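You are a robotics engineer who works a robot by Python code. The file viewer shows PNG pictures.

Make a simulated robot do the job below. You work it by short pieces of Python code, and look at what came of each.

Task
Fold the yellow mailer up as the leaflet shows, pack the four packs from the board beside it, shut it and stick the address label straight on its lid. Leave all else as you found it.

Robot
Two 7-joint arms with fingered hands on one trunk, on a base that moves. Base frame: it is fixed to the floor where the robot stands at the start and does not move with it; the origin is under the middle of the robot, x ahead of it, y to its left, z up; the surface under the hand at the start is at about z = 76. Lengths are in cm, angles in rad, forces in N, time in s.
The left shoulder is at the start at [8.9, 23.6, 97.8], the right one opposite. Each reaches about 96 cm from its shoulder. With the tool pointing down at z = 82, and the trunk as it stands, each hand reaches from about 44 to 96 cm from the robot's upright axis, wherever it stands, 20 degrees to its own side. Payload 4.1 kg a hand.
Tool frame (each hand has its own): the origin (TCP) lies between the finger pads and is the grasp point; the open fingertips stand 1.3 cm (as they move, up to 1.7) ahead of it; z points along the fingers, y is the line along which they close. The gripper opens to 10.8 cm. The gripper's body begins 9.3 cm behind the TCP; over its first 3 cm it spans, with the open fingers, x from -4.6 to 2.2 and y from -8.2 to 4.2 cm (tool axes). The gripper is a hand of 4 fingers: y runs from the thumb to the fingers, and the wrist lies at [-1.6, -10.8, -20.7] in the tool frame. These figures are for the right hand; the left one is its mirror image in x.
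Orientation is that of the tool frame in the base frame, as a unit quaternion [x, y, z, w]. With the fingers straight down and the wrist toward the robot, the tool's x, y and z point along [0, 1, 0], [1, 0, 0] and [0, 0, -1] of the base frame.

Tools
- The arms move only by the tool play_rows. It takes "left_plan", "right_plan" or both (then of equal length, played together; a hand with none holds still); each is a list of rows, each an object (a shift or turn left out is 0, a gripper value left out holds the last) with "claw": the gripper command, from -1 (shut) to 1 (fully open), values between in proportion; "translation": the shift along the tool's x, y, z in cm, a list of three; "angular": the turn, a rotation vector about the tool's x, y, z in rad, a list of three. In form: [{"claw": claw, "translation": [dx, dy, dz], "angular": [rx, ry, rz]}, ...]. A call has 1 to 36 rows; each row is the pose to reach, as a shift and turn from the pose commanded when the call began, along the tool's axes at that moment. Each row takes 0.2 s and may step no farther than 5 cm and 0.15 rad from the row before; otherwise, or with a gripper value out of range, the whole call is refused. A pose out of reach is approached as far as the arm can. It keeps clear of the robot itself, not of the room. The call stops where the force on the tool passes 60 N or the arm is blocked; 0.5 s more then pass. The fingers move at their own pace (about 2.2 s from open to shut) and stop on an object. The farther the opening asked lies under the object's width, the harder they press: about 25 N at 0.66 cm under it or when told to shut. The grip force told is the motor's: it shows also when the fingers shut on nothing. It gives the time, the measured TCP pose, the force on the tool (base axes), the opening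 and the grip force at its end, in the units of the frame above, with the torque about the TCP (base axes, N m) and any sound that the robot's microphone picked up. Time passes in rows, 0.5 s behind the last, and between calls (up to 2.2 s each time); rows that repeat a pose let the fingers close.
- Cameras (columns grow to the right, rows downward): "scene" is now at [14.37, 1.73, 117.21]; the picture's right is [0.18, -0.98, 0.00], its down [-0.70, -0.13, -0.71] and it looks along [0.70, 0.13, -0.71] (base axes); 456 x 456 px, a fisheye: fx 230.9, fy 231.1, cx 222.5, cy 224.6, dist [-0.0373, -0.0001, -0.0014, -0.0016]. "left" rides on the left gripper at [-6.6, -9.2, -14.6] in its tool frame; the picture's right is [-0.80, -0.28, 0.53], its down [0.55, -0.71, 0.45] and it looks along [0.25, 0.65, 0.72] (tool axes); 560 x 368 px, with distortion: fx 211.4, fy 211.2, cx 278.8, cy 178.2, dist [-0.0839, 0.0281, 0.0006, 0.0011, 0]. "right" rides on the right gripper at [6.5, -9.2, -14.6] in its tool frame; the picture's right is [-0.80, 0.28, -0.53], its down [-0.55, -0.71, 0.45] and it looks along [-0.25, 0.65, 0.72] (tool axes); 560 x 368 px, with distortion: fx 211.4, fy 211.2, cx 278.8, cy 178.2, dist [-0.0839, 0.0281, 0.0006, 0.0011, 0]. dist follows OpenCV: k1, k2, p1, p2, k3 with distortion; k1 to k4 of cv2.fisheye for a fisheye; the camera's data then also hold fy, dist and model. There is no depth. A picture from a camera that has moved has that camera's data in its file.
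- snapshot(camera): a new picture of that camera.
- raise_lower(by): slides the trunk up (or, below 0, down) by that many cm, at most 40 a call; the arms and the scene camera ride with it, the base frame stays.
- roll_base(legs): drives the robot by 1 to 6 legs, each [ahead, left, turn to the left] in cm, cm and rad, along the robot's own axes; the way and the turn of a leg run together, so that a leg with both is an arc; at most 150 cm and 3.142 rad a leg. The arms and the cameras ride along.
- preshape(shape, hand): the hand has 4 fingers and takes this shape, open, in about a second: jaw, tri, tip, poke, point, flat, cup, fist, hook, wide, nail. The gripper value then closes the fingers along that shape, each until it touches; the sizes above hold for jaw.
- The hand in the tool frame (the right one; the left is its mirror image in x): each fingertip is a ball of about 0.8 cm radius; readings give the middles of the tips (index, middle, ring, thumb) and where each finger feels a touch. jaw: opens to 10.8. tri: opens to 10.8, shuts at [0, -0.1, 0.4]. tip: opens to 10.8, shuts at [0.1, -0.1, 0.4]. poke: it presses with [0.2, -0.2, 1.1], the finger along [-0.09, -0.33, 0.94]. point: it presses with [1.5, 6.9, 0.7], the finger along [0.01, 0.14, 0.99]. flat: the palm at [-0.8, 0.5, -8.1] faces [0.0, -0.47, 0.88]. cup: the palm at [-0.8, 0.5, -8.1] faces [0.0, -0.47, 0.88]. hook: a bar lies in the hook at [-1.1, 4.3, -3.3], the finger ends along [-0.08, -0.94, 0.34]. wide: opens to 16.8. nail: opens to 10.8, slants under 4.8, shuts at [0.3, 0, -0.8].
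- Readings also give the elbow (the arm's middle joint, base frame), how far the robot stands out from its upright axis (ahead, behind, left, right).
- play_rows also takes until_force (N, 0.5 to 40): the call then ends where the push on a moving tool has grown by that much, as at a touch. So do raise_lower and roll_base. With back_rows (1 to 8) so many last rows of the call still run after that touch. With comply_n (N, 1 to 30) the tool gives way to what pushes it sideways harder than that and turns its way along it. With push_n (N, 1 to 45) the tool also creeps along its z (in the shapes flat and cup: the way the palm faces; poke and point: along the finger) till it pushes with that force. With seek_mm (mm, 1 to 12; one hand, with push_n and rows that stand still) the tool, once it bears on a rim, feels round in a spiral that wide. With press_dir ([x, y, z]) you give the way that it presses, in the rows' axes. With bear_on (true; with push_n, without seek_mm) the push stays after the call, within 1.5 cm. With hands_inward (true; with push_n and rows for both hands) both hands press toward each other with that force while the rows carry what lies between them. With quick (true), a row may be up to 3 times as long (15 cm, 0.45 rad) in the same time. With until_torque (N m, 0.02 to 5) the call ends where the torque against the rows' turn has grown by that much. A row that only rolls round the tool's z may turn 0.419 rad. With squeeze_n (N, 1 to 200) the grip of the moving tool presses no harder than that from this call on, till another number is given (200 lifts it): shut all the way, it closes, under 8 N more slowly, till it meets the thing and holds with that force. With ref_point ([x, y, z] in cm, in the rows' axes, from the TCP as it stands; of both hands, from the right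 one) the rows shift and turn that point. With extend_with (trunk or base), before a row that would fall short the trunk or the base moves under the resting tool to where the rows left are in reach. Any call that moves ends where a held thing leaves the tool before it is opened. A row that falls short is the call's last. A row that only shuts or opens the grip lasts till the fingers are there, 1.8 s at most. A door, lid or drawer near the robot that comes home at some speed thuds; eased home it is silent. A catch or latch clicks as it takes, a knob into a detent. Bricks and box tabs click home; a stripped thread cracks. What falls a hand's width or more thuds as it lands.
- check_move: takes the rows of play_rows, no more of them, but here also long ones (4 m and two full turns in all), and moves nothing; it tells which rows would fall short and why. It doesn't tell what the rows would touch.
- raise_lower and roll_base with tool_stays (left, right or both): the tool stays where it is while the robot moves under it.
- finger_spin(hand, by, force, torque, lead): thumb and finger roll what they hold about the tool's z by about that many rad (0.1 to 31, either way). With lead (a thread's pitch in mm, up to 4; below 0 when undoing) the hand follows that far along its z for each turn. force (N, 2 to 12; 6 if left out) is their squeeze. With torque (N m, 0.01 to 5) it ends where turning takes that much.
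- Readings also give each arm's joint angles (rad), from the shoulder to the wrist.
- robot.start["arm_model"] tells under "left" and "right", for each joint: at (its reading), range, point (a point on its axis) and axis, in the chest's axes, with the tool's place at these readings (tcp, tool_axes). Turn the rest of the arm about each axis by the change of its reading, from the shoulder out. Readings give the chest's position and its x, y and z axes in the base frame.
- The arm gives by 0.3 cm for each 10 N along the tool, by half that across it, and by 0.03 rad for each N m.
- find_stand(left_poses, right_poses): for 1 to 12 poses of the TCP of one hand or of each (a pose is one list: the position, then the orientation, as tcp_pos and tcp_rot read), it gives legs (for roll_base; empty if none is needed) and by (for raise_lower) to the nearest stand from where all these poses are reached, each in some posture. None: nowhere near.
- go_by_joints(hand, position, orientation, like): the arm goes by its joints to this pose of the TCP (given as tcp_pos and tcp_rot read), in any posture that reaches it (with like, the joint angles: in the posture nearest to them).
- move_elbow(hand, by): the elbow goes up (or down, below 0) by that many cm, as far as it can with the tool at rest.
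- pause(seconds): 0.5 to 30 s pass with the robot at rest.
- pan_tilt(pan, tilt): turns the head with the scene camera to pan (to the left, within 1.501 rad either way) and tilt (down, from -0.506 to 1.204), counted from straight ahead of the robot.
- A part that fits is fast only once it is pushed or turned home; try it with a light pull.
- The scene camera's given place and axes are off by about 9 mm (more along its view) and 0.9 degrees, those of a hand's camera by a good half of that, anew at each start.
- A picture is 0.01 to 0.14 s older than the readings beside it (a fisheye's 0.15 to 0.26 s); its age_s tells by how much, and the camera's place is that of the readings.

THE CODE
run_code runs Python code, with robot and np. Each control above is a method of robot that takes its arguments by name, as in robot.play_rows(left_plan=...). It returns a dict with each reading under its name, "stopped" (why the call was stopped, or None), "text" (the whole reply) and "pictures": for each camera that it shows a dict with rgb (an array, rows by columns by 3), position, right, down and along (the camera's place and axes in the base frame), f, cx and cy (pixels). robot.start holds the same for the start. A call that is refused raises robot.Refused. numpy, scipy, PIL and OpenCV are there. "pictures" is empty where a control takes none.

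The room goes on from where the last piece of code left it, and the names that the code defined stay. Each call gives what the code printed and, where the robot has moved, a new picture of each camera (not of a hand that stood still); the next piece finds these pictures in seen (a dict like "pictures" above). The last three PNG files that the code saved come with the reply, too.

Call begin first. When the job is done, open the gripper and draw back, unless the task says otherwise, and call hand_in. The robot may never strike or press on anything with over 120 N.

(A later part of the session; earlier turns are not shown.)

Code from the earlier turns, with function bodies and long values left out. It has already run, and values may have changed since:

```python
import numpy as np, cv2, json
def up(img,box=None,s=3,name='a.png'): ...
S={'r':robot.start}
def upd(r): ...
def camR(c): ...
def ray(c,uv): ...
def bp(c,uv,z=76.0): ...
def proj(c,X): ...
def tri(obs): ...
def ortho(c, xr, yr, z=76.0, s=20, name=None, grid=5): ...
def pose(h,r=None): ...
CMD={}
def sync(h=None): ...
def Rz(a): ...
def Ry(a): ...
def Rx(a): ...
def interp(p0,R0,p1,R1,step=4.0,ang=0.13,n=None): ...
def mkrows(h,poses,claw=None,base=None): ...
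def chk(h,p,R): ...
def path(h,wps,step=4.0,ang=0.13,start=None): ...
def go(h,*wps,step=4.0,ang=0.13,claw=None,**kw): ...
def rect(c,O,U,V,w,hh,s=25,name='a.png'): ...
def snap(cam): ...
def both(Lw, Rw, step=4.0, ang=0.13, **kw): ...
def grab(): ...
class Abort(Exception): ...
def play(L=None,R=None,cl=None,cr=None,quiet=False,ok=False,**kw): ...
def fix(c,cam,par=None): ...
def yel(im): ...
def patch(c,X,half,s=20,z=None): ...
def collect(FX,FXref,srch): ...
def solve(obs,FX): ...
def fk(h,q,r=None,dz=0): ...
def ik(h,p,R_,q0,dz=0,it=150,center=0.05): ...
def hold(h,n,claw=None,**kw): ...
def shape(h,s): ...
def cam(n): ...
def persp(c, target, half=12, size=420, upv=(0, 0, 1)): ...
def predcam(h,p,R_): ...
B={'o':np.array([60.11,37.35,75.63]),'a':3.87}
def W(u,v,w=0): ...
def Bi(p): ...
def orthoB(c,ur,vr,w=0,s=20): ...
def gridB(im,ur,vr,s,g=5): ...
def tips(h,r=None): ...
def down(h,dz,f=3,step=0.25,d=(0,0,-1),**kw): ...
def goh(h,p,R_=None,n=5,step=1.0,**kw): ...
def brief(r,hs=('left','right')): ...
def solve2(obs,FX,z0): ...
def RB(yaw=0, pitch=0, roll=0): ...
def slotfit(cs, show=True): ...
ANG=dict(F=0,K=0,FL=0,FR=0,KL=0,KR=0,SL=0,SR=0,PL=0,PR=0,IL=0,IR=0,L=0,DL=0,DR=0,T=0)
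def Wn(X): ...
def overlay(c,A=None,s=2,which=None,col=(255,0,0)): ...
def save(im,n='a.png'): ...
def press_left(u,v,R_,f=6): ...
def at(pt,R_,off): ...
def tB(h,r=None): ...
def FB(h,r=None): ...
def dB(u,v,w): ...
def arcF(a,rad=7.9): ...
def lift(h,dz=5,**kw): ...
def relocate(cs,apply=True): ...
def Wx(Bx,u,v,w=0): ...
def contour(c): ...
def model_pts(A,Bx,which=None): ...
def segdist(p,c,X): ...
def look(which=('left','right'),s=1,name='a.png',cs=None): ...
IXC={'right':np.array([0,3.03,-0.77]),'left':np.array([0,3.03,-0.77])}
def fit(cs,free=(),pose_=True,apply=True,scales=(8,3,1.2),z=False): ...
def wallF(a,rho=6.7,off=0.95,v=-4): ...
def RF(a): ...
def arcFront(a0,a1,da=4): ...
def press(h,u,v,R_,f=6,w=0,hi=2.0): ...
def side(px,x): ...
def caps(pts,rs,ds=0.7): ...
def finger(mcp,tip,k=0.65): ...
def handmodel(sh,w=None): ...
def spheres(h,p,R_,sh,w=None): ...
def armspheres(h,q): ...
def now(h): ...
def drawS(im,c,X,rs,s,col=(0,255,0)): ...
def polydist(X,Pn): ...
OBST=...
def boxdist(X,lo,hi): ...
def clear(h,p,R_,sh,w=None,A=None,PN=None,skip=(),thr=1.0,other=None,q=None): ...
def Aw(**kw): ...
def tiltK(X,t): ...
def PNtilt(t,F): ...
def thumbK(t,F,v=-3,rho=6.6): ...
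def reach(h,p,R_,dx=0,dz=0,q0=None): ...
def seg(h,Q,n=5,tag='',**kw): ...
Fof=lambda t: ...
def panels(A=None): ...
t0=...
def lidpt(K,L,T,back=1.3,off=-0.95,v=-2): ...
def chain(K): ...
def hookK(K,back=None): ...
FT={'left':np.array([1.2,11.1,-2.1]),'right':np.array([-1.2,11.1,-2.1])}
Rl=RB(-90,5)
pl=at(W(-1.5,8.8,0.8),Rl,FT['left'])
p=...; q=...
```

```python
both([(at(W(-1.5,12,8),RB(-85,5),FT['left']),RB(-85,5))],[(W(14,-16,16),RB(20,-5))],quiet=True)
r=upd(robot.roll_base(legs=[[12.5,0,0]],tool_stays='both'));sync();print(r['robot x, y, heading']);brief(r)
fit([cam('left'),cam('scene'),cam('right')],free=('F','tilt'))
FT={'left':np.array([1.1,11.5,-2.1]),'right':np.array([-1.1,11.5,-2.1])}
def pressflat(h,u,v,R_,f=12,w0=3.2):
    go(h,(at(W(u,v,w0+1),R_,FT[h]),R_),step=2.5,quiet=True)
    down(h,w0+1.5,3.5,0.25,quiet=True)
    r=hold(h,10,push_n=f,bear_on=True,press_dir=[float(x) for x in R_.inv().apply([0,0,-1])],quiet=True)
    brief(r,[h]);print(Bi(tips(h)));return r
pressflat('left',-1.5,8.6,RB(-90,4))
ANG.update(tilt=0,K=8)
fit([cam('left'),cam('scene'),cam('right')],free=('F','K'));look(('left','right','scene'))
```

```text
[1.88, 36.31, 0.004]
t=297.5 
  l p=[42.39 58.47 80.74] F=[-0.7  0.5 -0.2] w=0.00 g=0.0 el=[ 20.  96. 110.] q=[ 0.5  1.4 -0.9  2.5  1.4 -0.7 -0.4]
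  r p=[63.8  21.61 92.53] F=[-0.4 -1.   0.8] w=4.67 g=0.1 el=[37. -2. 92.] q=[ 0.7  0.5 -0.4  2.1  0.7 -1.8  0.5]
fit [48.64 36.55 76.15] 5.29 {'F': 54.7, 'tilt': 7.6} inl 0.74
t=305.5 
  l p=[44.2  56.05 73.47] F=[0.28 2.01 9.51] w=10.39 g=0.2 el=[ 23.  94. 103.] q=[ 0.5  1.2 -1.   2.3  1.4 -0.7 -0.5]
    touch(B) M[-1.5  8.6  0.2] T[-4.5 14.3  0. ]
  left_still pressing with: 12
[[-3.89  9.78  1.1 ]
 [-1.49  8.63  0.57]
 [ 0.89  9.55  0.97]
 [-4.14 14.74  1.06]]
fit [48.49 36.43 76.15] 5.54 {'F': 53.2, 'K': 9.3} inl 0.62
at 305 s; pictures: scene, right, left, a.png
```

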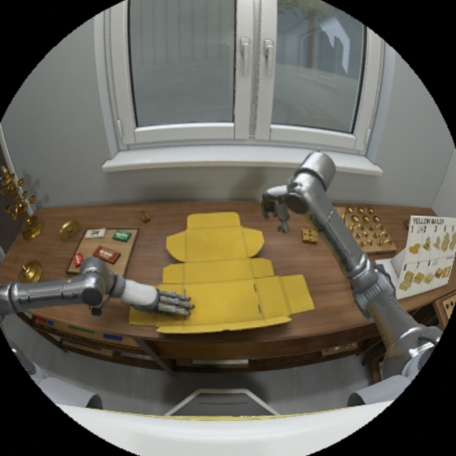

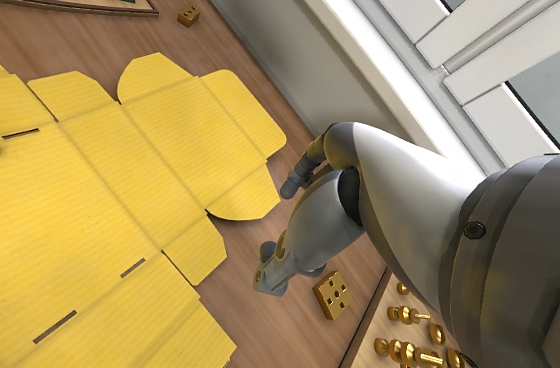

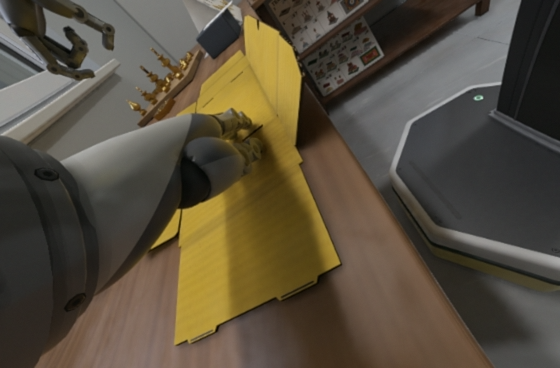

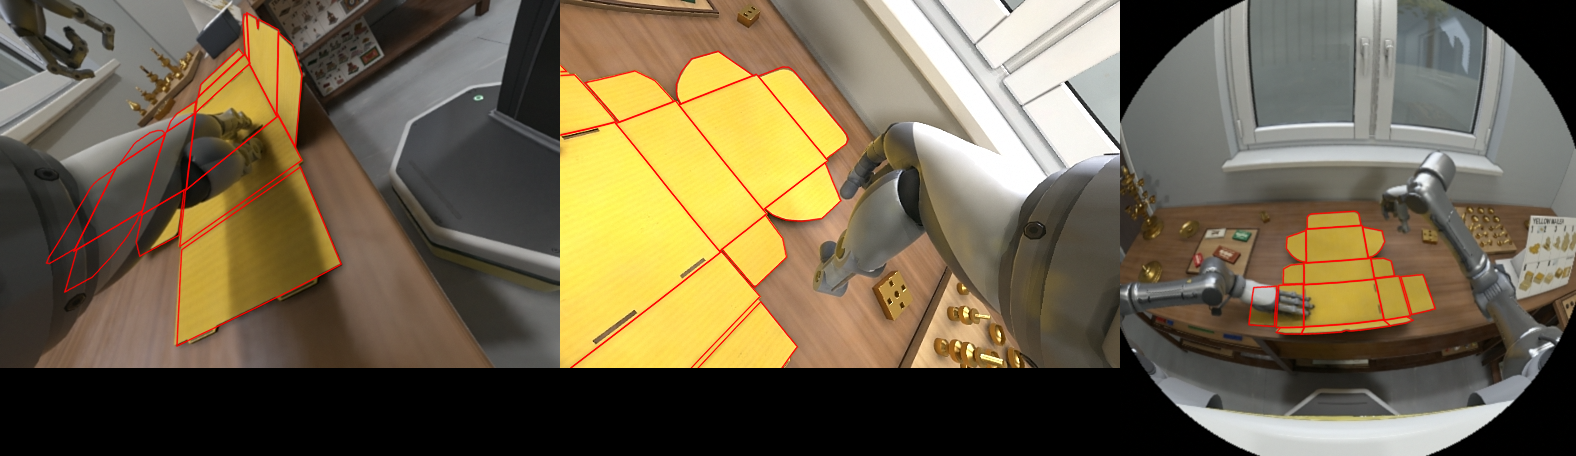

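```python
Rr=RB(10,-22)
e=Bi(lidpt(9.3,0,0,0,0,-1));print(e)
go('right',(at(W(e[0]-4,-4,e[2]+8),Rr,IXC['right']),Rr),quiet=True)
go('right',(at(W(e[0]+1.8,-1,e[2]+2.5),Rr,IXC['right']),Rr),step=2,quiet=True)
go('right',(at(W(e[0]+1.8,-1,e[2]-1.2),Rr,IXC['right']),Rr),step=0.7)
save(overlay(cam('right'),s=2))
```

```text
[35.52 -1.    4.65]
t=308.9 
  r p=[81.52 37.53 85.12] F=[ 0.  -0.2 -0.4] w=4.67 g=0.0 el=[ 47.  25. 111.] q=[ 1.5  0.  -0.9  0.3  1.1 -1.3  0.3]
  left_still pressing with: 12
  right hand out of reach, approached as far as the arm can: row 4 (row 4: the arm is stretched; short by 0.5 cm and 0.0 rad)
Traceback (most recent call last):
  File "code49", line 5, in <module>
    go('right',(at(W(e[0]+1.8,-1,e[2]+2.5),Rr,IXC['right']),Rr),step=2,quiet=True)
    ~~^^^^^^^^^^^^^^^^^^^^^^^^^^^^^^^^^^^^^^^^^^^^^^^^^^^^^^^^^^^^^^^^^^^^^^^^^^^^
  File "code5", line 36, in go
    return play(L=Q,cl=claw,**kw) if h=='left' else play(R=Q,cr=claw,**kw)
                                                    ~~~~^^^^^^^^^^^^^^^^^^
  File "code10", line 35, in play
    if bad and not ok: raise Abort('stopped/short')
                       ^^^^^^^^^^^^^^^^^^^^^^^^^^^^
Abort: stopped/short
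at 309 s; pictures: scene, right
```

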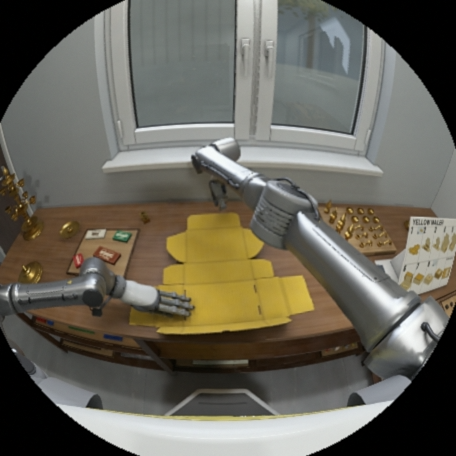

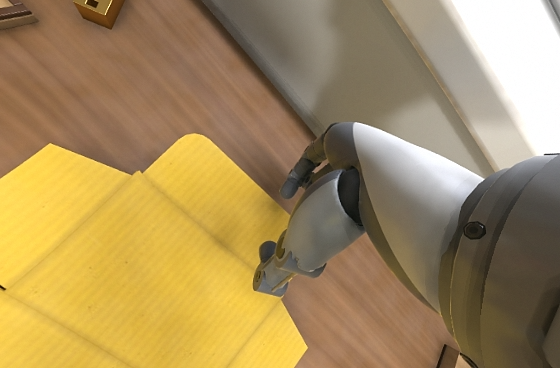

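```python
Rr=RB(10,-16)
print(reach('right',at(W(e[0]+1.6,-4.5,e[2]-1.2),Rr,IXC['right']),Rr))
go('right',(at(W(e[0]+1.6,-4.5,e[2]+2.0),Rr,IXC['right']),Rr),step=1.5,quiet=True)
go('right',(at(W(e[0]+1.6,-4.5,e[2]-1.1),Rr,IXC['right']),Rr),step=0.7)
print(Bi(tips('right')))
Rr=RB(10,-20)
seg('right',path('right',[(at(W(e[0]-0.2,-4.5,e[2]-1.1),Rr,IXC['right']),Rr)],0.4));print(Bi(tips('right')))
```

```text
(array([ 1.3,  0.2, -1.2,  0.6,  1.1, -1.1,  0.5]), np.float64(0.0), array([ 48.,  18., 107.]))
t=311.7 
  r p=[82.7 34.7 79.9] F=[ 0.7 -0.4 -0.1] w=4.67 g=0.1 el=[ 47.  18. 104.] q=[ 1.3  0.1 -0.9  0.7  0.9 -1.2  0.4]
  left_still pressing with: 12
[[37.03 -4.49  3.66]
 [35.1  -5.7   8.85]
 [35.2  -7.55  9.71]
 [31.25 -5.52  5.4 ]]
 F [-0.1 -0.   0.1]  | other F [-0.3  0.8 11. ]  
[[35.14 -4.5   3.41]
 [33.58 -5.66  8.74]
 [33.75 -7.49  9.62]
 [29.51 -5.52  5.57]]
at 315 s; pictures: scene, right, left
```

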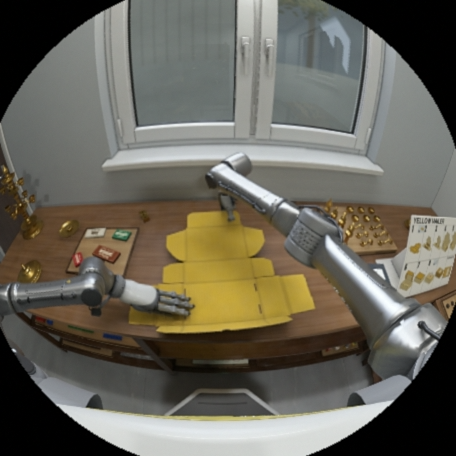

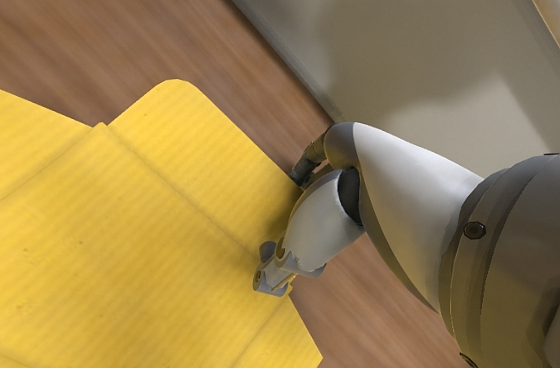

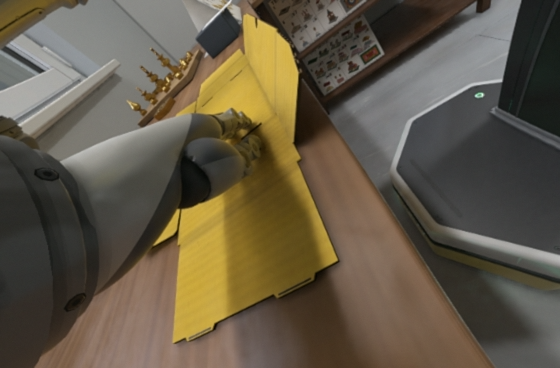

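```python
def chain(K): return K,np.interp(K,[9.3,30],[0,12]),np.interp(K,[9.3,30],[0,4])
def hookK(K):
    K,L,T=chain(K);R_=RB(10,np.interp(K,[9.3,18,40,70,120],[-20,-27,-25,-15,-30]))
    b=np.interp(K,[9.3,20,40,70],[0.5,1.1,1.7,1.9])
    return at(lidpt(K,L,T,b,v=np.interp(K,[20,60],[-4.5,-4.5])),R_,IXC['right']),R_
k0=9.3
for k1 in(12,16,22,30,40,50):
    r=seg('right',[hookK(k) for k in np.linspace(k0,k1,7)[1:]],tag=k1,n=4);k0=k1
    if k1>12 and 'right_touch' not in r: break
ANG.update(K=k0,L=12,T=4)
fit([cam('left'),cam('scene'),cam('right')],free=('K','L','T'),apply=False);look(('left','right','scene'))
```

```text
12 F [-0.3 -0.  -0.2]  | other F [-0.8 -0.7 13.4]  
16 F [-0.2  0.1 -0.2]  | other F [ 0.2 -0.6 10.7]  
fit [48.62 36.47 76.15] 5.68 {'K': 20.4, 'L': -2.4, 'T': 0.5} inl 0.59
at 320 s; pictures: scene, right, a.png
```

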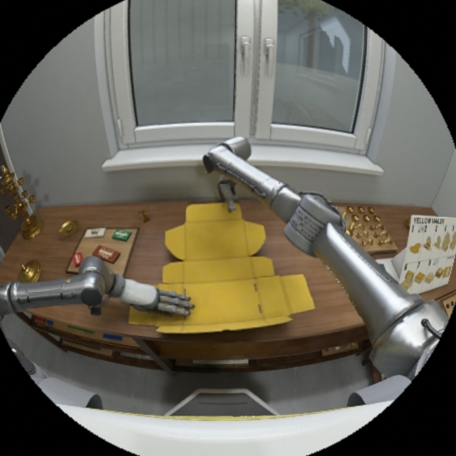

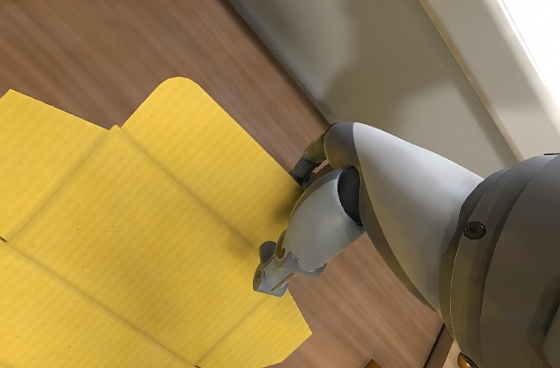

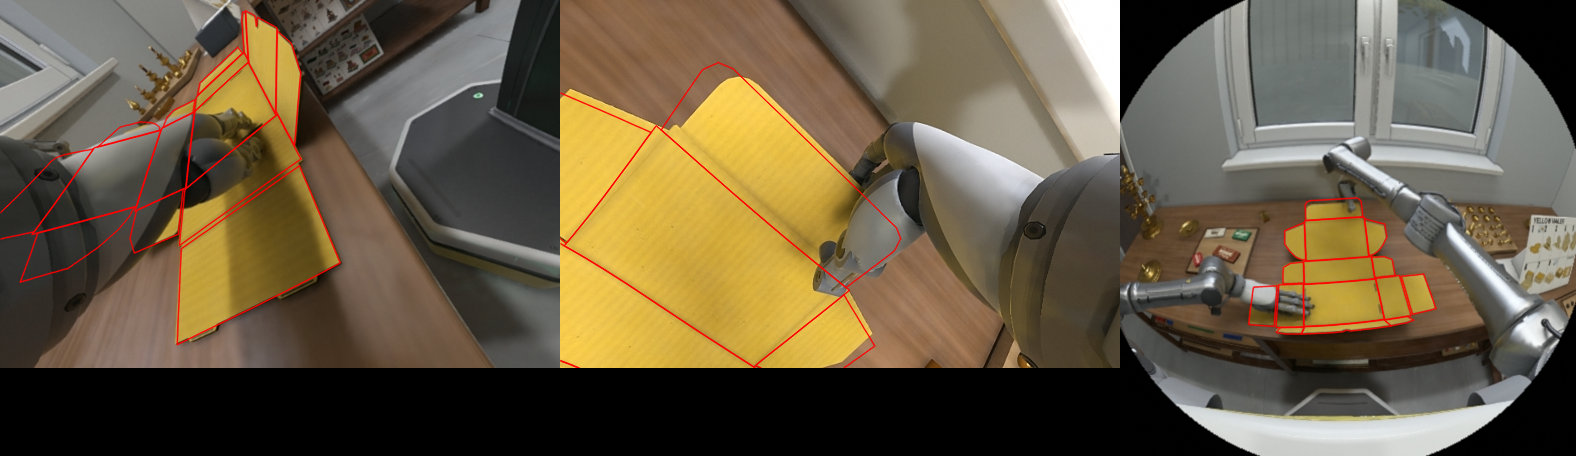

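```python
for k1 in(22,30,40,50,60):
    r=seg('right',[hookK(k) for k in np.linspace(k0,k1,7)[1:]],tag=k1,n=4);k0=k1
ANG.update(K=k0+3,L=8,T=2)
fit([cam('left'),cam('scene'),cam('right')],free=('K','L','T'));look(('left','right','scene'))
```

```text
22 F [ 1.5 -0.9  0.1] I[31.6 -4.4 12.5] M[32.8 -5.5 13.4] | other F [-0.5  0.6 12.4]  
30 F [ 2.  -0.7  0.6] I[28.3 -4.6 17.1] M[29.2 -5.7 18.3] | other F [-1.  -3.1 12.9]  
40 F [ 2.  -1.   0.6] I[25.  -4.5 20.4] M[25.5 -5.7 21.9] | other F [-0.2  2.  10. ]  
50 F [ 0.8 -0.2 -0.2] I[20.8 -4.4 22.8] | other F [-0.4 -1.3 13. ]  
60 F [ 0.5 -0.  -0.6] I[16.8 -4.4 24.9] | other F [-0.4  1.1 12.7]  
fit [48.22 36.28 76.15] 4.45 {'K': 56.7, 'L': 15.8, 'T': 7.1} inl 0.53
at 333 s; pictures: scene, right, a.png
```

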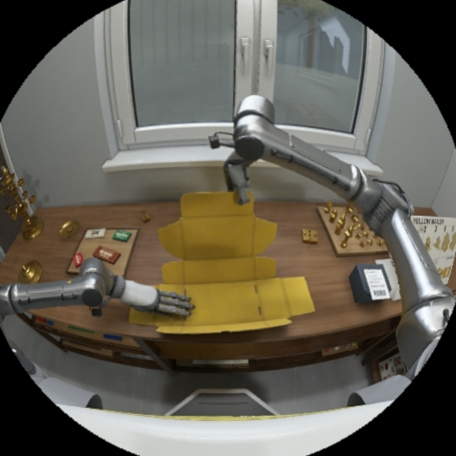

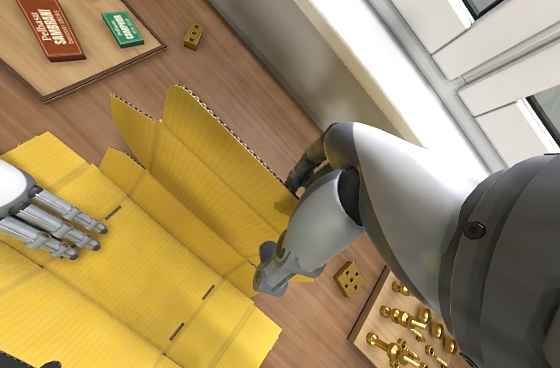

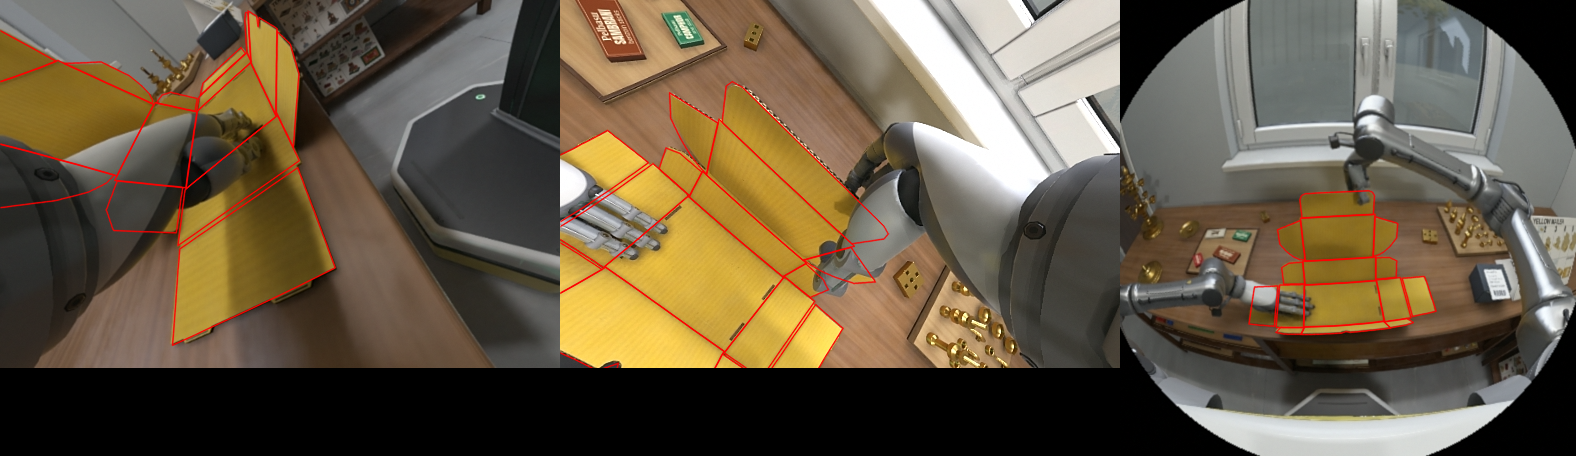

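```python
def chain(K): return K,15,6
def hookK(K):
    K,L,T=chain(K);R_=RB(np.interp(K,[57,90,120],[10,15,25]),np.interp(K,[57,80,120],[-18,-20,-48]))
    return at(lidpt(K,L,T,1.6,v=-4.5),R_,IXC['right']),R_
print(hookK(57)[0],CMD['right'][0])
q=S['r']['right_joint angles'];nl=now('left')
for K in(60,80,100,110,120,125):
    K_,L_,T_=chain(K);A=Aw(K=K_,L=L_,T=T_);p,R_=hookK(K)
    q,e_,el=reach('right',p,R_,0,q0=q)
    print(K,p,q,e_,el,clear('right',p,R_,'nail',4.6,A=A,skip=('tip',),other=nl),clear('left',*nl,A=A,skip=('tip','ttip')))
k0=57
for k1 in(70,85,100):
    r=seg('right',[hookK(k) for k in np.linspace(k0,k1,9)[1:]],tag=k1,n=4);k0=k1
brief(r)
ANG.update(K=k0,L=15,T=6)
fit([cam('left'),cam('scene'),cam('right')],free=('K','L','T'));look(('left','right','scene'))
```

```text
[ 63.24  32.39 101.26] [ 63.35  32.8  101.18]
60 [ 61.93  32.27 101.79] [ 1.7  0.8 -1.4  1.9  1.5 -1.3  1.2] 0.0 [ 45.  -2. 127.] {'T': '-0.0 fing'} {'base': '0.5 fing', 'SL': '0.2 thumb', 'table': '0.4 thumb'}
80 [ 52.76  31.39 103.52] [ 1.8  0.9 -1.4  2.2  1.6 -1.3  1.4] 0.0 [ 42.  -4. 130.] {'T': '0.6 fing'} {'base': '0.5 fing', 'SL': '0.2 thumb', 'table': '0.4 thumb'}
100 [ 43.78  30.49 102.64] [ 1.8  0.9 -1.4  2.3  1.8 -1.3  1.3] 0.0 [ 42.  -3. 132.] {'T': '0.7 fing'} {'base': '0.5 fing', 'SL': '0.2 thumb', 'table': '0.4 thumb'}
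110 [ 39.72  30.07 101.  ] [ 1.8  0.9 -1.4  2.4  1.9 -1.3  1.3] 0.0 [ 43.  -2. 132.] {'T': '0.4 fing'} {'base': '0.5 fing', 'SL': '0.2 thumb', 'table': '0.4 thumb'}
120 [36.11 29.72 98.63] [ 1.8  0.8 -1.5  2.4  2.  -1.3  1.3] 0.0 [ 44.  -1. 130.] {'T': '-0.0 fing'} {'base': '0.5 fing', 'SL': '0.2 thumb', 'table': '0.4 thumb'}
125 [34.37 29.59 97.03] [ 1.8  0.8 -1.5  2.4  1.9 -1.3  1.4] 0.0 [ 44.  -0. 130.] {'T': '-0.1 fing'} {'base': '0.5 fing', 'SL': '0.2 thumb', 'table': '0.4 thumb'}
70 F [0.9 0.1 0.3] I[11.1 -4.5 26.6] | other F [-0.  -1.3 12.3]  
85 F [ 0.8 -0.  -0.1] I[ 4.2 -4.4 26.5] | other F [-1.   1.7 12.3]  
100 F [ 0.2 -0.   0.2] I[-2.9 -4.3 24.8] | other F [ 0.3 -0.4 11.4]  
t=341.5 
  l p=[44.31 56.01 73.61] F=[ 0.33 -0.37 11.38] w=10.39 g=0.1 el=[ 23.  94. 103.] q=[ 0.5  1.2 -1.   2.3  1.4 -0.7 -0.5]
    touch(B) M[-1.1  8.8  0.2] T[-4.2 14.6  0.2]
  r p=[ 43.61  30.46 102.72] F=[ 0.21 -0.03  0.21] w=4.66 g=0.0 el=[ 46.  -4. 119.] q=[ 1.4  0.8 -1.   2.3  1.8 -1.7  1.4]
    touch(B) I[-2.9 -4.3 24.8]
  left_still pressing with: 12
fit [48.12 36.33 76.15] 3.67 {'K': 92.9, 'L': 28.1, 'T': -3.2} inl 0.51
at 342 s; pictures: scene, right, a.png
```

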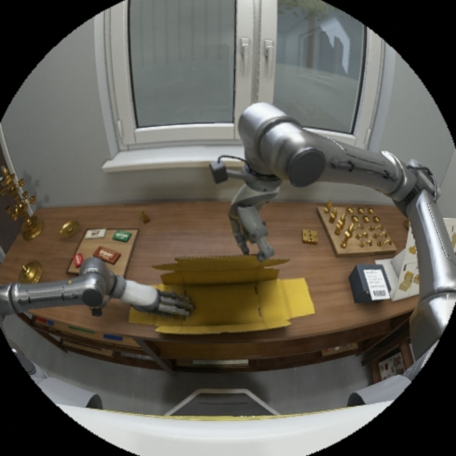

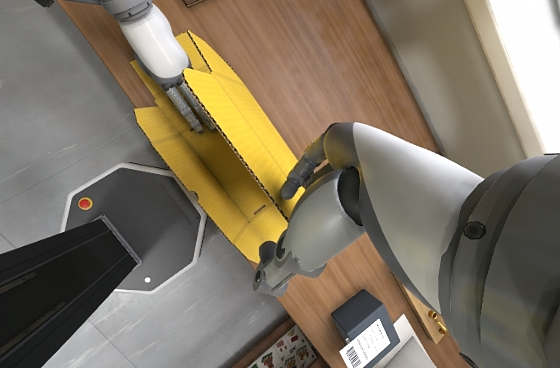

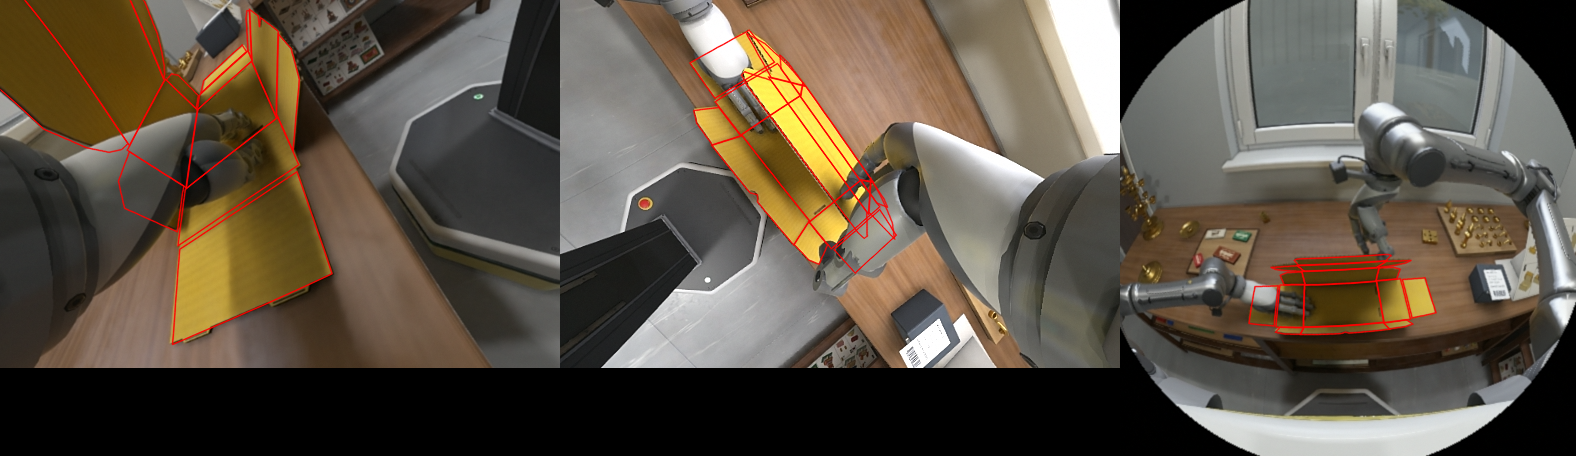

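```python
for k1 in(85,70,58):
    r=seg('right',[hookK(k) for k in np.linspace(k0,k1,7)[1:]],tag=k1,n=3);k0=k1
p,R_=CMD['right']
go('right',(p+dB(1.5,0,2),),(p+dB(1.5,0,6),),step=1,quiet=True)
go('right',(W(6,-16,29),RB(20,-10)),(W(2,-26,24),RB(25,0)),quiet=True)
ANG.update(K=65,L=8,T=0)
fit([cam('left'),cam('scene'),cam('right')],free=('K','L','T'));look(('left','right','scene'))
```

```text
85 F [ 0.6 -0.2  0.3] I[ 4.1 -4.5 26.2] | other F [-1.2  0.5 13.7]  
70 F [ 0.1 -0.2 -0. ]  | other F [-0.5 -1.8 13.1]  
58 F [ 0.7 -0.   2. ] M[16.8 -5.6 27.2] | other F [-0.3  1.8 10.5]  
fit [48.11 36.34 76.15] 3.34 {'K': 61.7, 'L': 9.4, 'T': 7.1} inl 0.66
at 353 s; pictures: scene, right, a.png
```

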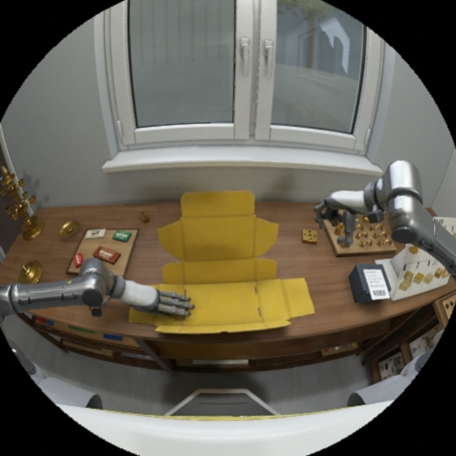

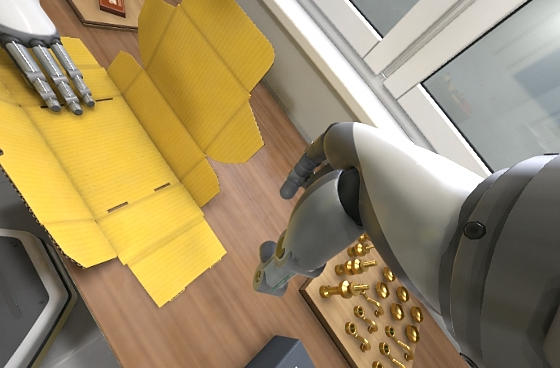

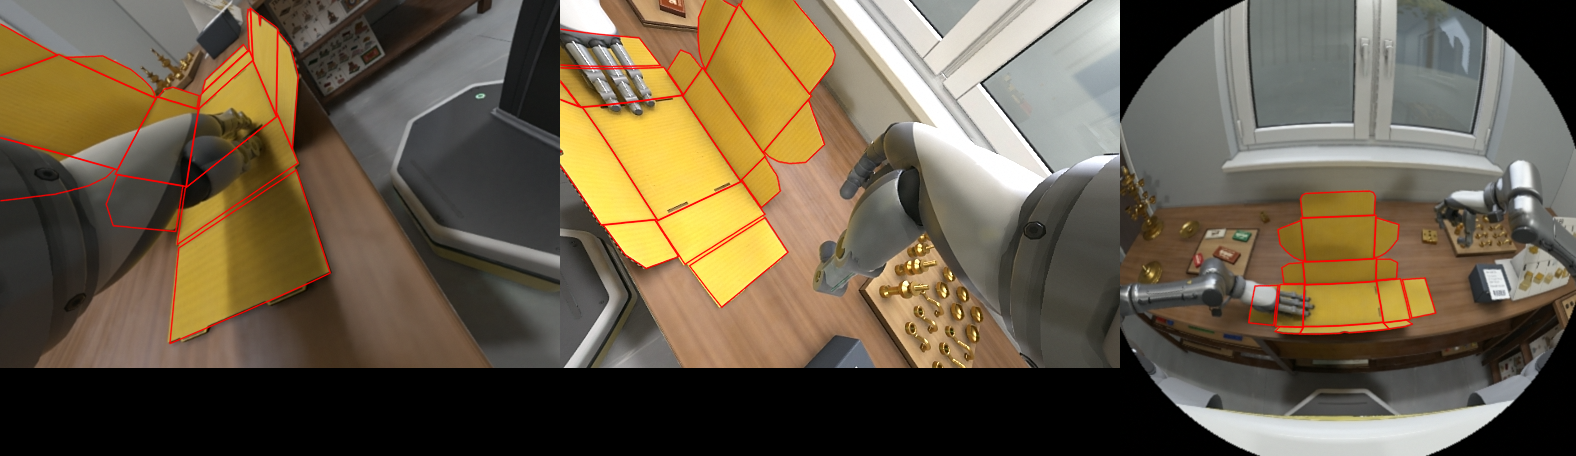

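```python
PT={'right':np.array([1.55,7.0,0.1]),'left':np.array([-1.55,7.0,0.1])}
def minclear(h,p,R_,sh,w,PN,skip,table=True,contact=()):
    X,rs,tag=spheres(h,p,R_,sh,w);rs=np.where(tag=='wrist',np.minimum(rs,3.5),rs);Xb=Rz(B['a']).inv().apply(X-B['o'])
    m=~np.isin(tag,skip);best=9
    bonus=np.where(np.isin(tag,('fing','thumb')),0.6,0)
    for k,Pn in PN.items():
        d=polydist(Xb,Pn)-rs+bonus
        best=min(best,d[m].min() if (k in contact or not contact) else d.min())
    for k,(lo,hi) in OBST.items():
        best=min(best,(boxdist(X,lo,hi)-rs+bonus)[m].min()-(0 if k=='table' else 1.5))
    return best
def backpt(K,L,s=2.3,v=-7,off=-0.95):
    a=np.radians([K,K+L]);return W(7.15+7.75*np.cos(a[0])+s*np.cos(a[1])-off*np.sin(a[1]),v,7.75*np.sin(a[0])+s*np.sin(a[1])+off*np.cos(a[1]))
for K in(62,90,122):
    PN=panels(Aw(K=K,L=12));res=[]
    for yaw in(80,95,110,125):
        for pitch in(0,20,40):
            for roll in(0,15,30,45):
                R_=RB(yaw,pitch,roll);p=at(backpt(K,12),R_,PT['right'])
                res.append((round(minclear('right',p,R_,'point',None,PN,('tip',)),1),yaw,pitch,roll))
    res.sort(reverse=True)
    for x in [r_ for r_ in res if r_[1]<=110][:7]:
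        R_=RB(*x[1:]);p=at(backpt(K,12),R_,PT['right']);print(K,x,reach('right',p,R_))
```

```text
62 (np.float64(1.3), 95, 20, 45) (array([ 1.1,  0.3, -0.3,  0.4,  1.6, -2. , -1.1]), np.float64(6.2), array([ 46.,  11., 102.]))
62 (np.float64(1.3), 95, 0, 45) (array([ 1.3,  0.4, -1. ,  0.6,  2.1, -1.9, -0.9]), np.float64(0.0), array([ 48.,   9., 106.]))
62 (np.float64(1.2), 110, 40, 30) (array([ 1.2,  0.2, -0.1,  0.1,  1.6, -2. , -1.6]), np.float64(9.6), array([ 48.,  14., 106.]))
62 (np.float64(1.2), 110, 0, 45) (array([ 1.4,  0.1, -0.7,  0.1,  1.6, -2. , -1.3]), np.float64(6.8), array([ 48.,  20., 110.]))
62 (np.float64(1.2), 80, 20, 45) (array([ 0.9,  0.5, -0.6,  0.9,  2.1, -1.7, -0.8]), np.float64(0.0), array([42.,  0., 98.]))
62 (np.float64(1.2), 80, 0, 45) (array([ 1.1,  0.6, -0.8,  1.1,  2.1, -1.7, -0.6]), np.float64(0.0), array([ 44.,  -2., 103.]))
62 (np.float64(1.1), 95, 40, 30) (array([ 1.1,  0.2, -0.1,  0.3,  1.6, -2. , -1.5]), np.float64(3.4), array([ 46.,  10., 102.]))
90 (np.float64(1.7), 110, 40, 45) (array([ 1.1,  0.2, -0.1,  0.4,  1.6, -2. , -1.3]), np.float64(18.8), array([ 45.,  12., 100.]))
90 (np.float64(1.7), 95, 20, 45) (array([ 1. ,  0.5, -0.8,  0.9,  2.3, -1.9, -0.9]), np.float64(0.0), array([ 44.,   2., 101.]))
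90 (np.float64(1.7), 80, 0, 45) (array([ 1. ,  0.7, -0.8,  1.4,  2.1, -1.6, -0.4]), np.float64(0.0), array([ 41.,  -6., 102.]))
90 (np.float64(1.6), 110, 40, 30) (array([ 1.1,  0.2, -0.3,  0.3,  1.8, -2. , -1.5]), np.float64(11.9), array([ 46.,  12., 102.]))
90 (np.float64(1.6), 110, 20, 45) (array([ 1.2,  0.2, -0.5,  0.5,  1.8, -2. , -1.2]), np.float64(12.5), array([ 47.,  12., 102.]))
90 (np.float64(1.6), 110, 0, 45) (array([ 1.3,  0.4, -1.2,  0.8,  2.2, -2. , -1. ]), np.float64(0.0), array([ 48.,   8., 108.]))
90 (np.float64(1.6), 95, 0, 45) (array([ 1.2,  0.6, -1. ,  1.1,  2.2, -1.8, -0.7]), np.float64(0.0), array([ 45.,  -0., 106.]))
122 (np.float64(1.8), 110, 40, 45) (array([ 1.1,  0.2, -0.4,  0.3,  1.9, -2. , -1.4]), np.float64(18.6), array([ 45.,  13., 100.]))
122 (np.float64(1.8), 110, 40, 30) (array([ 0.9,  0.5, -0.7,  1. ,  2.3, -1.9, -1.3]), np.float64(0.0), array([42.,  1., 96.]))
122 (np.float64(1.8), 110, 20, 45) (array([ 1.1,  0.5, -1. ,  0.9,  2.3, -1.9, -1.1]), np.float64(0.0), array([ 45.,   3., 102.]))
122 (np.float64(1.8), 110, 20, 30) (array([ 1. ,  0.6, -0.9,  1.3,  2.3, -1.7, -1.1]), np.float64(0.0), array([ 43.,  -3., 101.]))
122 (np.float64(1.8), 95, 20, 45) (array([ 0.9,  0.6, -0.8,  1.2,  2.3, -1.7, -0.8]), np.float64(0.0), array([40., -4., 98.]))
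122 (np.float64(1.8), 95, 20, 30) (array([ 0.8,  0.7, -0.7,  1.5,  2.1, -1.6, -0.9]), np.float64(0.0), array([37., -8., 97.]))
122 (np.float64(1.8), 95, 0, 45) (array([ 1. ,  0.7, -1. ,  1.4,  2.2, -1.6, -0.6]), np.float64(0.0), array([ 42.,  -5., 104.]))
at 353 s; pictures: none, as the robot has not moved
```

```python
def checkpath(h,Q,sh,w=None,A=None,skip=(),every=2,other=True,thr=0.8):
    q=S['r'][h+'_joint angles'];o='left' if h=='right' else 'right';PN=panels(A);bad=0
    for i,P_ in enumerate(Q):
        if i%every and i!=len(Q)-1: continue
        q,e_,pts=ik(h,P_[0],P_[1],q,it=40,center=0.01)
        c=clear(h,P_[0],P_[1],sh,w,PN=PN,skip=skip,thr=thr,other=now(o) if other else None,q=q)
        if c or e_>0.3: print(' row',i,np.round(P_[0]),c,'ikerr %.1f'%e_ if e_>0.3 else '');bad+=1
    print('checked',len(Q),'rows; q',q.round(1),'elbow',pts[3].round())
    return bad
shape('right','point')
Rr=RB(80,0,45)
p1=at(backpt(62,9,off=-2.2),Rr,PT['right'])
wps=[(W(8,-30,22),RB(50,0,20)),(p1+dB(2,-14,3),Rr),(p1+dB(1,-6,1),Rr),(p1,Rr)]
Q=path('right',wps,3)
checkpath('right',Q,'point')
```

```text
row 10 [65.  9. 86.] {} ikerr 0.8
checked 17 rows; q [ 1.1  0.6 -0.9  1.   2.1 -1.7 -0.6] elbow [ 45.   0. 104.]
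at 355 s; pictures: scene, right
```

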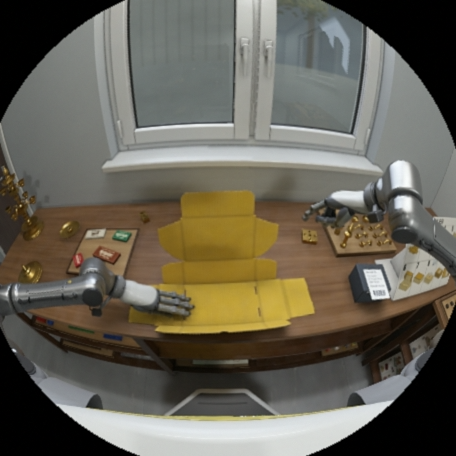

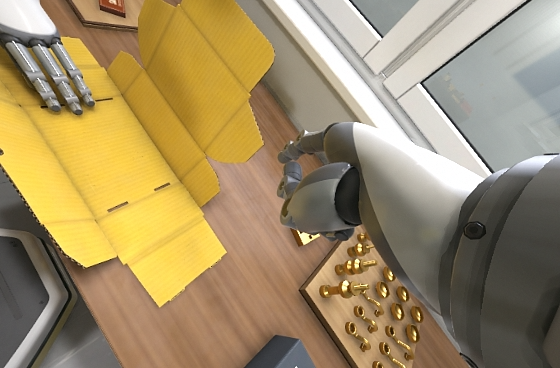

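```python
R_=CMD['left'][1]
r=hold('left',8,push_n=17,bear_on=True,press_dir=[float(x) for x in R_.inv().apply([0,0,-1])])
wps=[(W(8,-30,22),RB(50,0,20)),(p1+dB(1,-13,3),RB(72,0,42)),(p1+dB(0.7,-6,1),Rr)]
go('right',*wps,step=3,quiet=True)
go('right',(p1,Rr),step=1,until_force=4)
save(overlay(cam('right'),s=2))
```

```text
t=356.8 
  l p=[44.24 55.83 73.53] F=[-1.02  0.78 16.37] w=10.39 g=0.1 el=[ 23.  94. 103.] q=[ 0.5  1.2 -1.   2.3  1.4 -0.7 -0.5]
    touch(B) M[-1.1  8.6  0.2] T[-4.4 14.4  0.2]
  left_still pressing with: 17
t=362.8 
  r p=[62.21 23.01 83.3 ] F=[-0.2 -0.2  0. ] w=0.00 g=0.1 el=[ 43.   1. 100.] q=[ 1.   0.5 -0.6  1.   1.9 -1.8 -0.5]
  left_still pressing with: 17
at 363 s; pictures: scene, right, left, a.png
```

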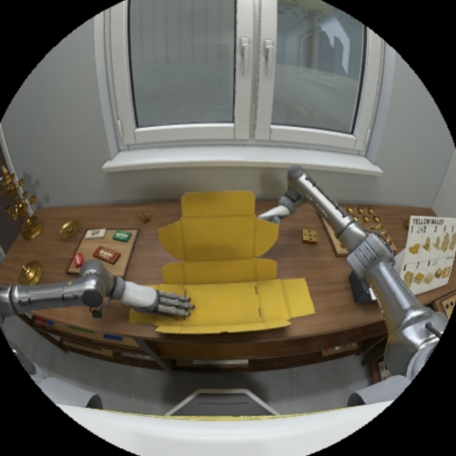

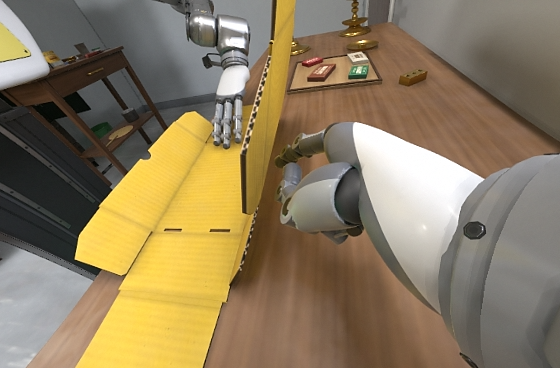

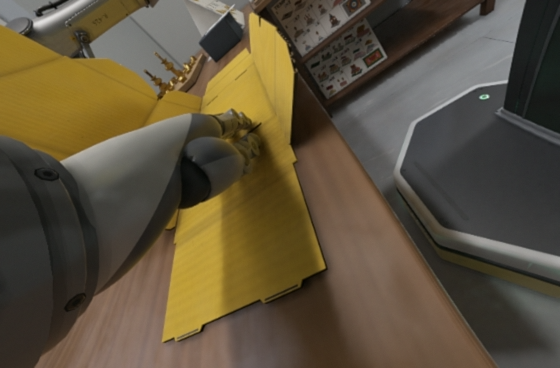

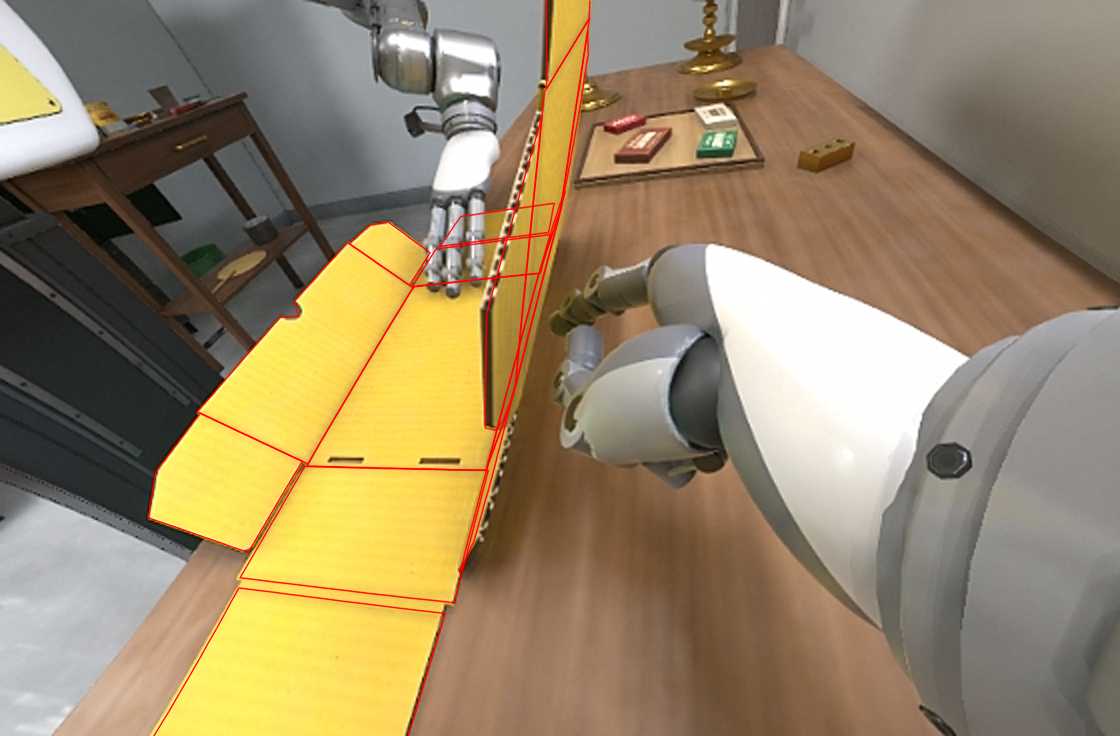

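```python
def pushK(K,off=-1.05): return at(backpt(K,12,s=1.8,off=off),Rr,PT['right']),Rr
for K in(110,120,128): print(K,clear('left',*now('left'),A=Aw(K=K,L=22,T=8),skip=('tip','ttip'),thr=1.5))
go('right',pushK(62),step=0.5,quiet=True)
k0=62
for k1 in(80,95,108,116):
    r=seg('right',[pushK(k) for k in np.linspace(k0,k1,7)[1:]],tag=k1,n=4);k0=k1
ANG.update(K=116,L=15)
fit([cam('left'),cam('scene'),cam('right')],free=('K','L','T'));look(('left','right','scene'))
r=seg('right',[pushK(k) for k in np.linspace(k0,78,14)[1:]],tag='back',n=4);k0=78
ANG.update(K=88,L=12)
fit([cam('left'),cam('scene'),cam('right')],free=('K','L','T'));look(('left','right','scene'),name='b.png')
```

```text
110 {'base': '0.3 fing', 'SL': '-0.2 thumb', 'IL': '1.1 thumb', 'table': '-0.0 thumb'}
120 {'base': '0.3 fing', 'SL': '-0.2 thumb', 'IL': '1.1 thumb', 'table': '-0.0 thumb'}
128 {'base': '0.3 fing', 'KL': '1.0 fing', 'SL': '-0.2 thumb', 'IL': '1.1 thumb', 'table': '-0.0 thumb'}
80 F [ 0.7 -0.1 -0.2] I[ 8.6 -6.8  9.5] | other F [-0.9 -0.2 17.6]  
95 F [ 1.6 -0.   0.6] I[ 6.2 -7.1  9.7] | other F [-1.  -3.6 18.6]  
108 F [1.6 0.  0.3] I[ 4.  -7.2  9.4] | other F [-0.1  1.4 15.4]  
116 F [ 1.2 -0.4  0.6] I[ 3.1 -7.2  8.7] | other F [-0.8 -0.1 17.1]  
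fit [47.98 36.3  76.15] 3.23 {'K': 113.4, 'L': 16.9, 'T': -12.3} inl 0.49
back F [ 0.1 -0.2 -0.3]  | other F [-0.3 -0.6 17.8]  
fit [47.98 36.3  76.15] 3.24 {'K': 83.1, 'L': 13.0, 'T': 2.1} inl 0.58
at 378 s; pictures: scene, right, left, a.png, b.png
```

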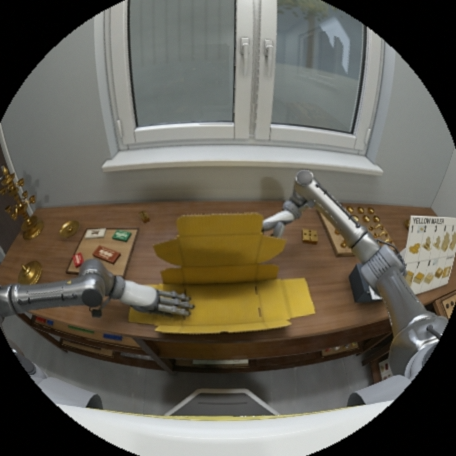

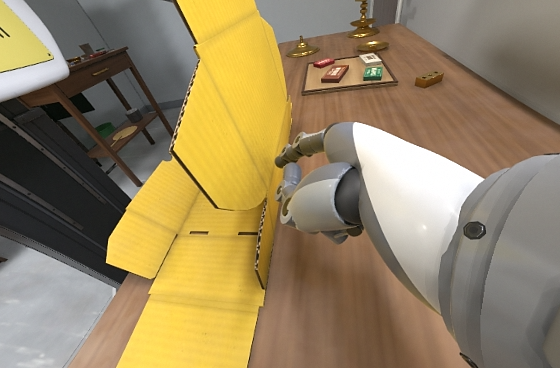

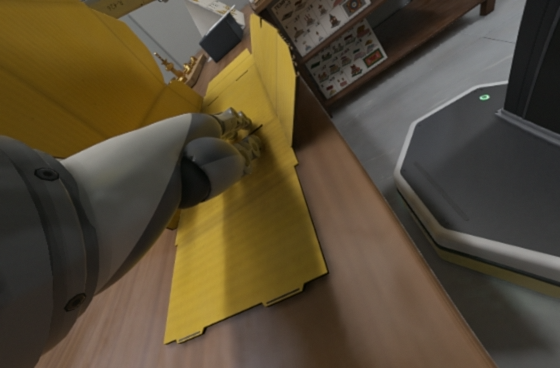

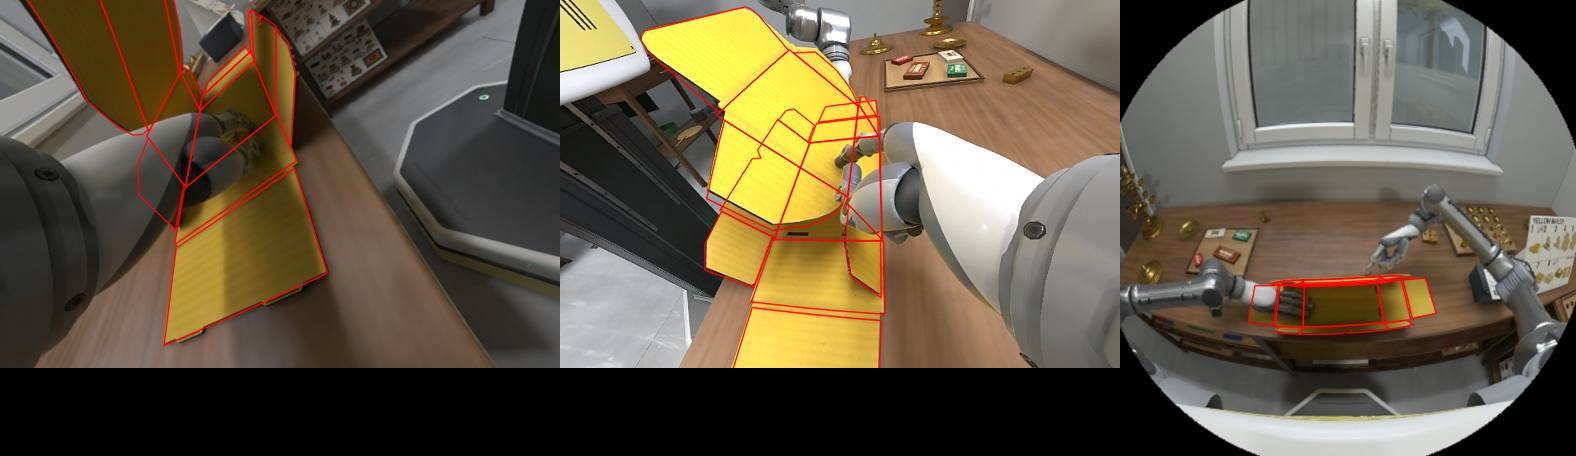

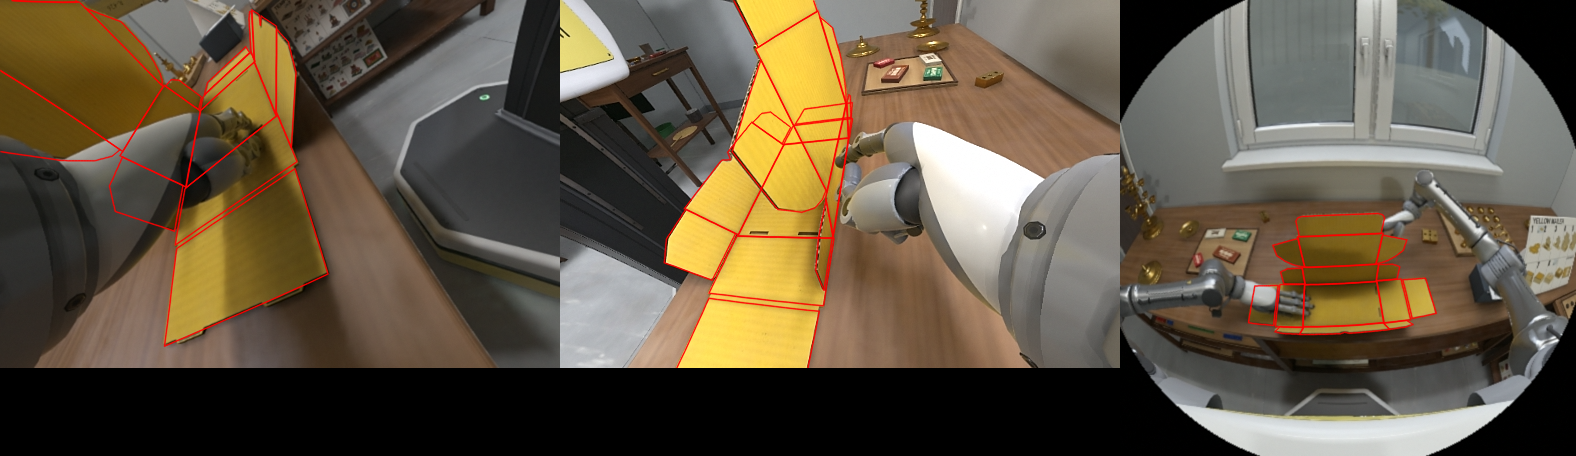

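```python
r=seg('right',[pushK(k) for k in np.linspace(k0,123,16)[1:]],tag='123',n=8);k0=123
ANG.update(K=120,L=17,T=0)
fit([cam('left'),cam('right')],free=('K','L','T'))
r=seg('right',[pushK(k) for k in np.linspace(k0,80,14)[1:]],tag='back',n=8);k0=80
ANG.update(K=90,L=13,T=2)
fit([cam('left'),cam('scene'),cam('right')],free=('K','L','T'));look(('left','right'))
```

```text
123 F [ 1.3 -0.1  0.7] I[ 2.  -7.3  8.3] | other F [-1.2 -2.2 18.5]  
fit [48.01 36.35 76.15] 2.97 {'K': 125.0, 'L': 9.1, 'T': 0.7} inl 0.49
back F [ 0.1 -0.   0. ]  | other F [-1.1  1.2 16. ]  
fit [48.02 36.4  76.15] 3.01 {'K': 95.1, 'L': 9.7, 'T': 5.1} inl 0.53
at 387 s; pictures: scene, right, a.png
```

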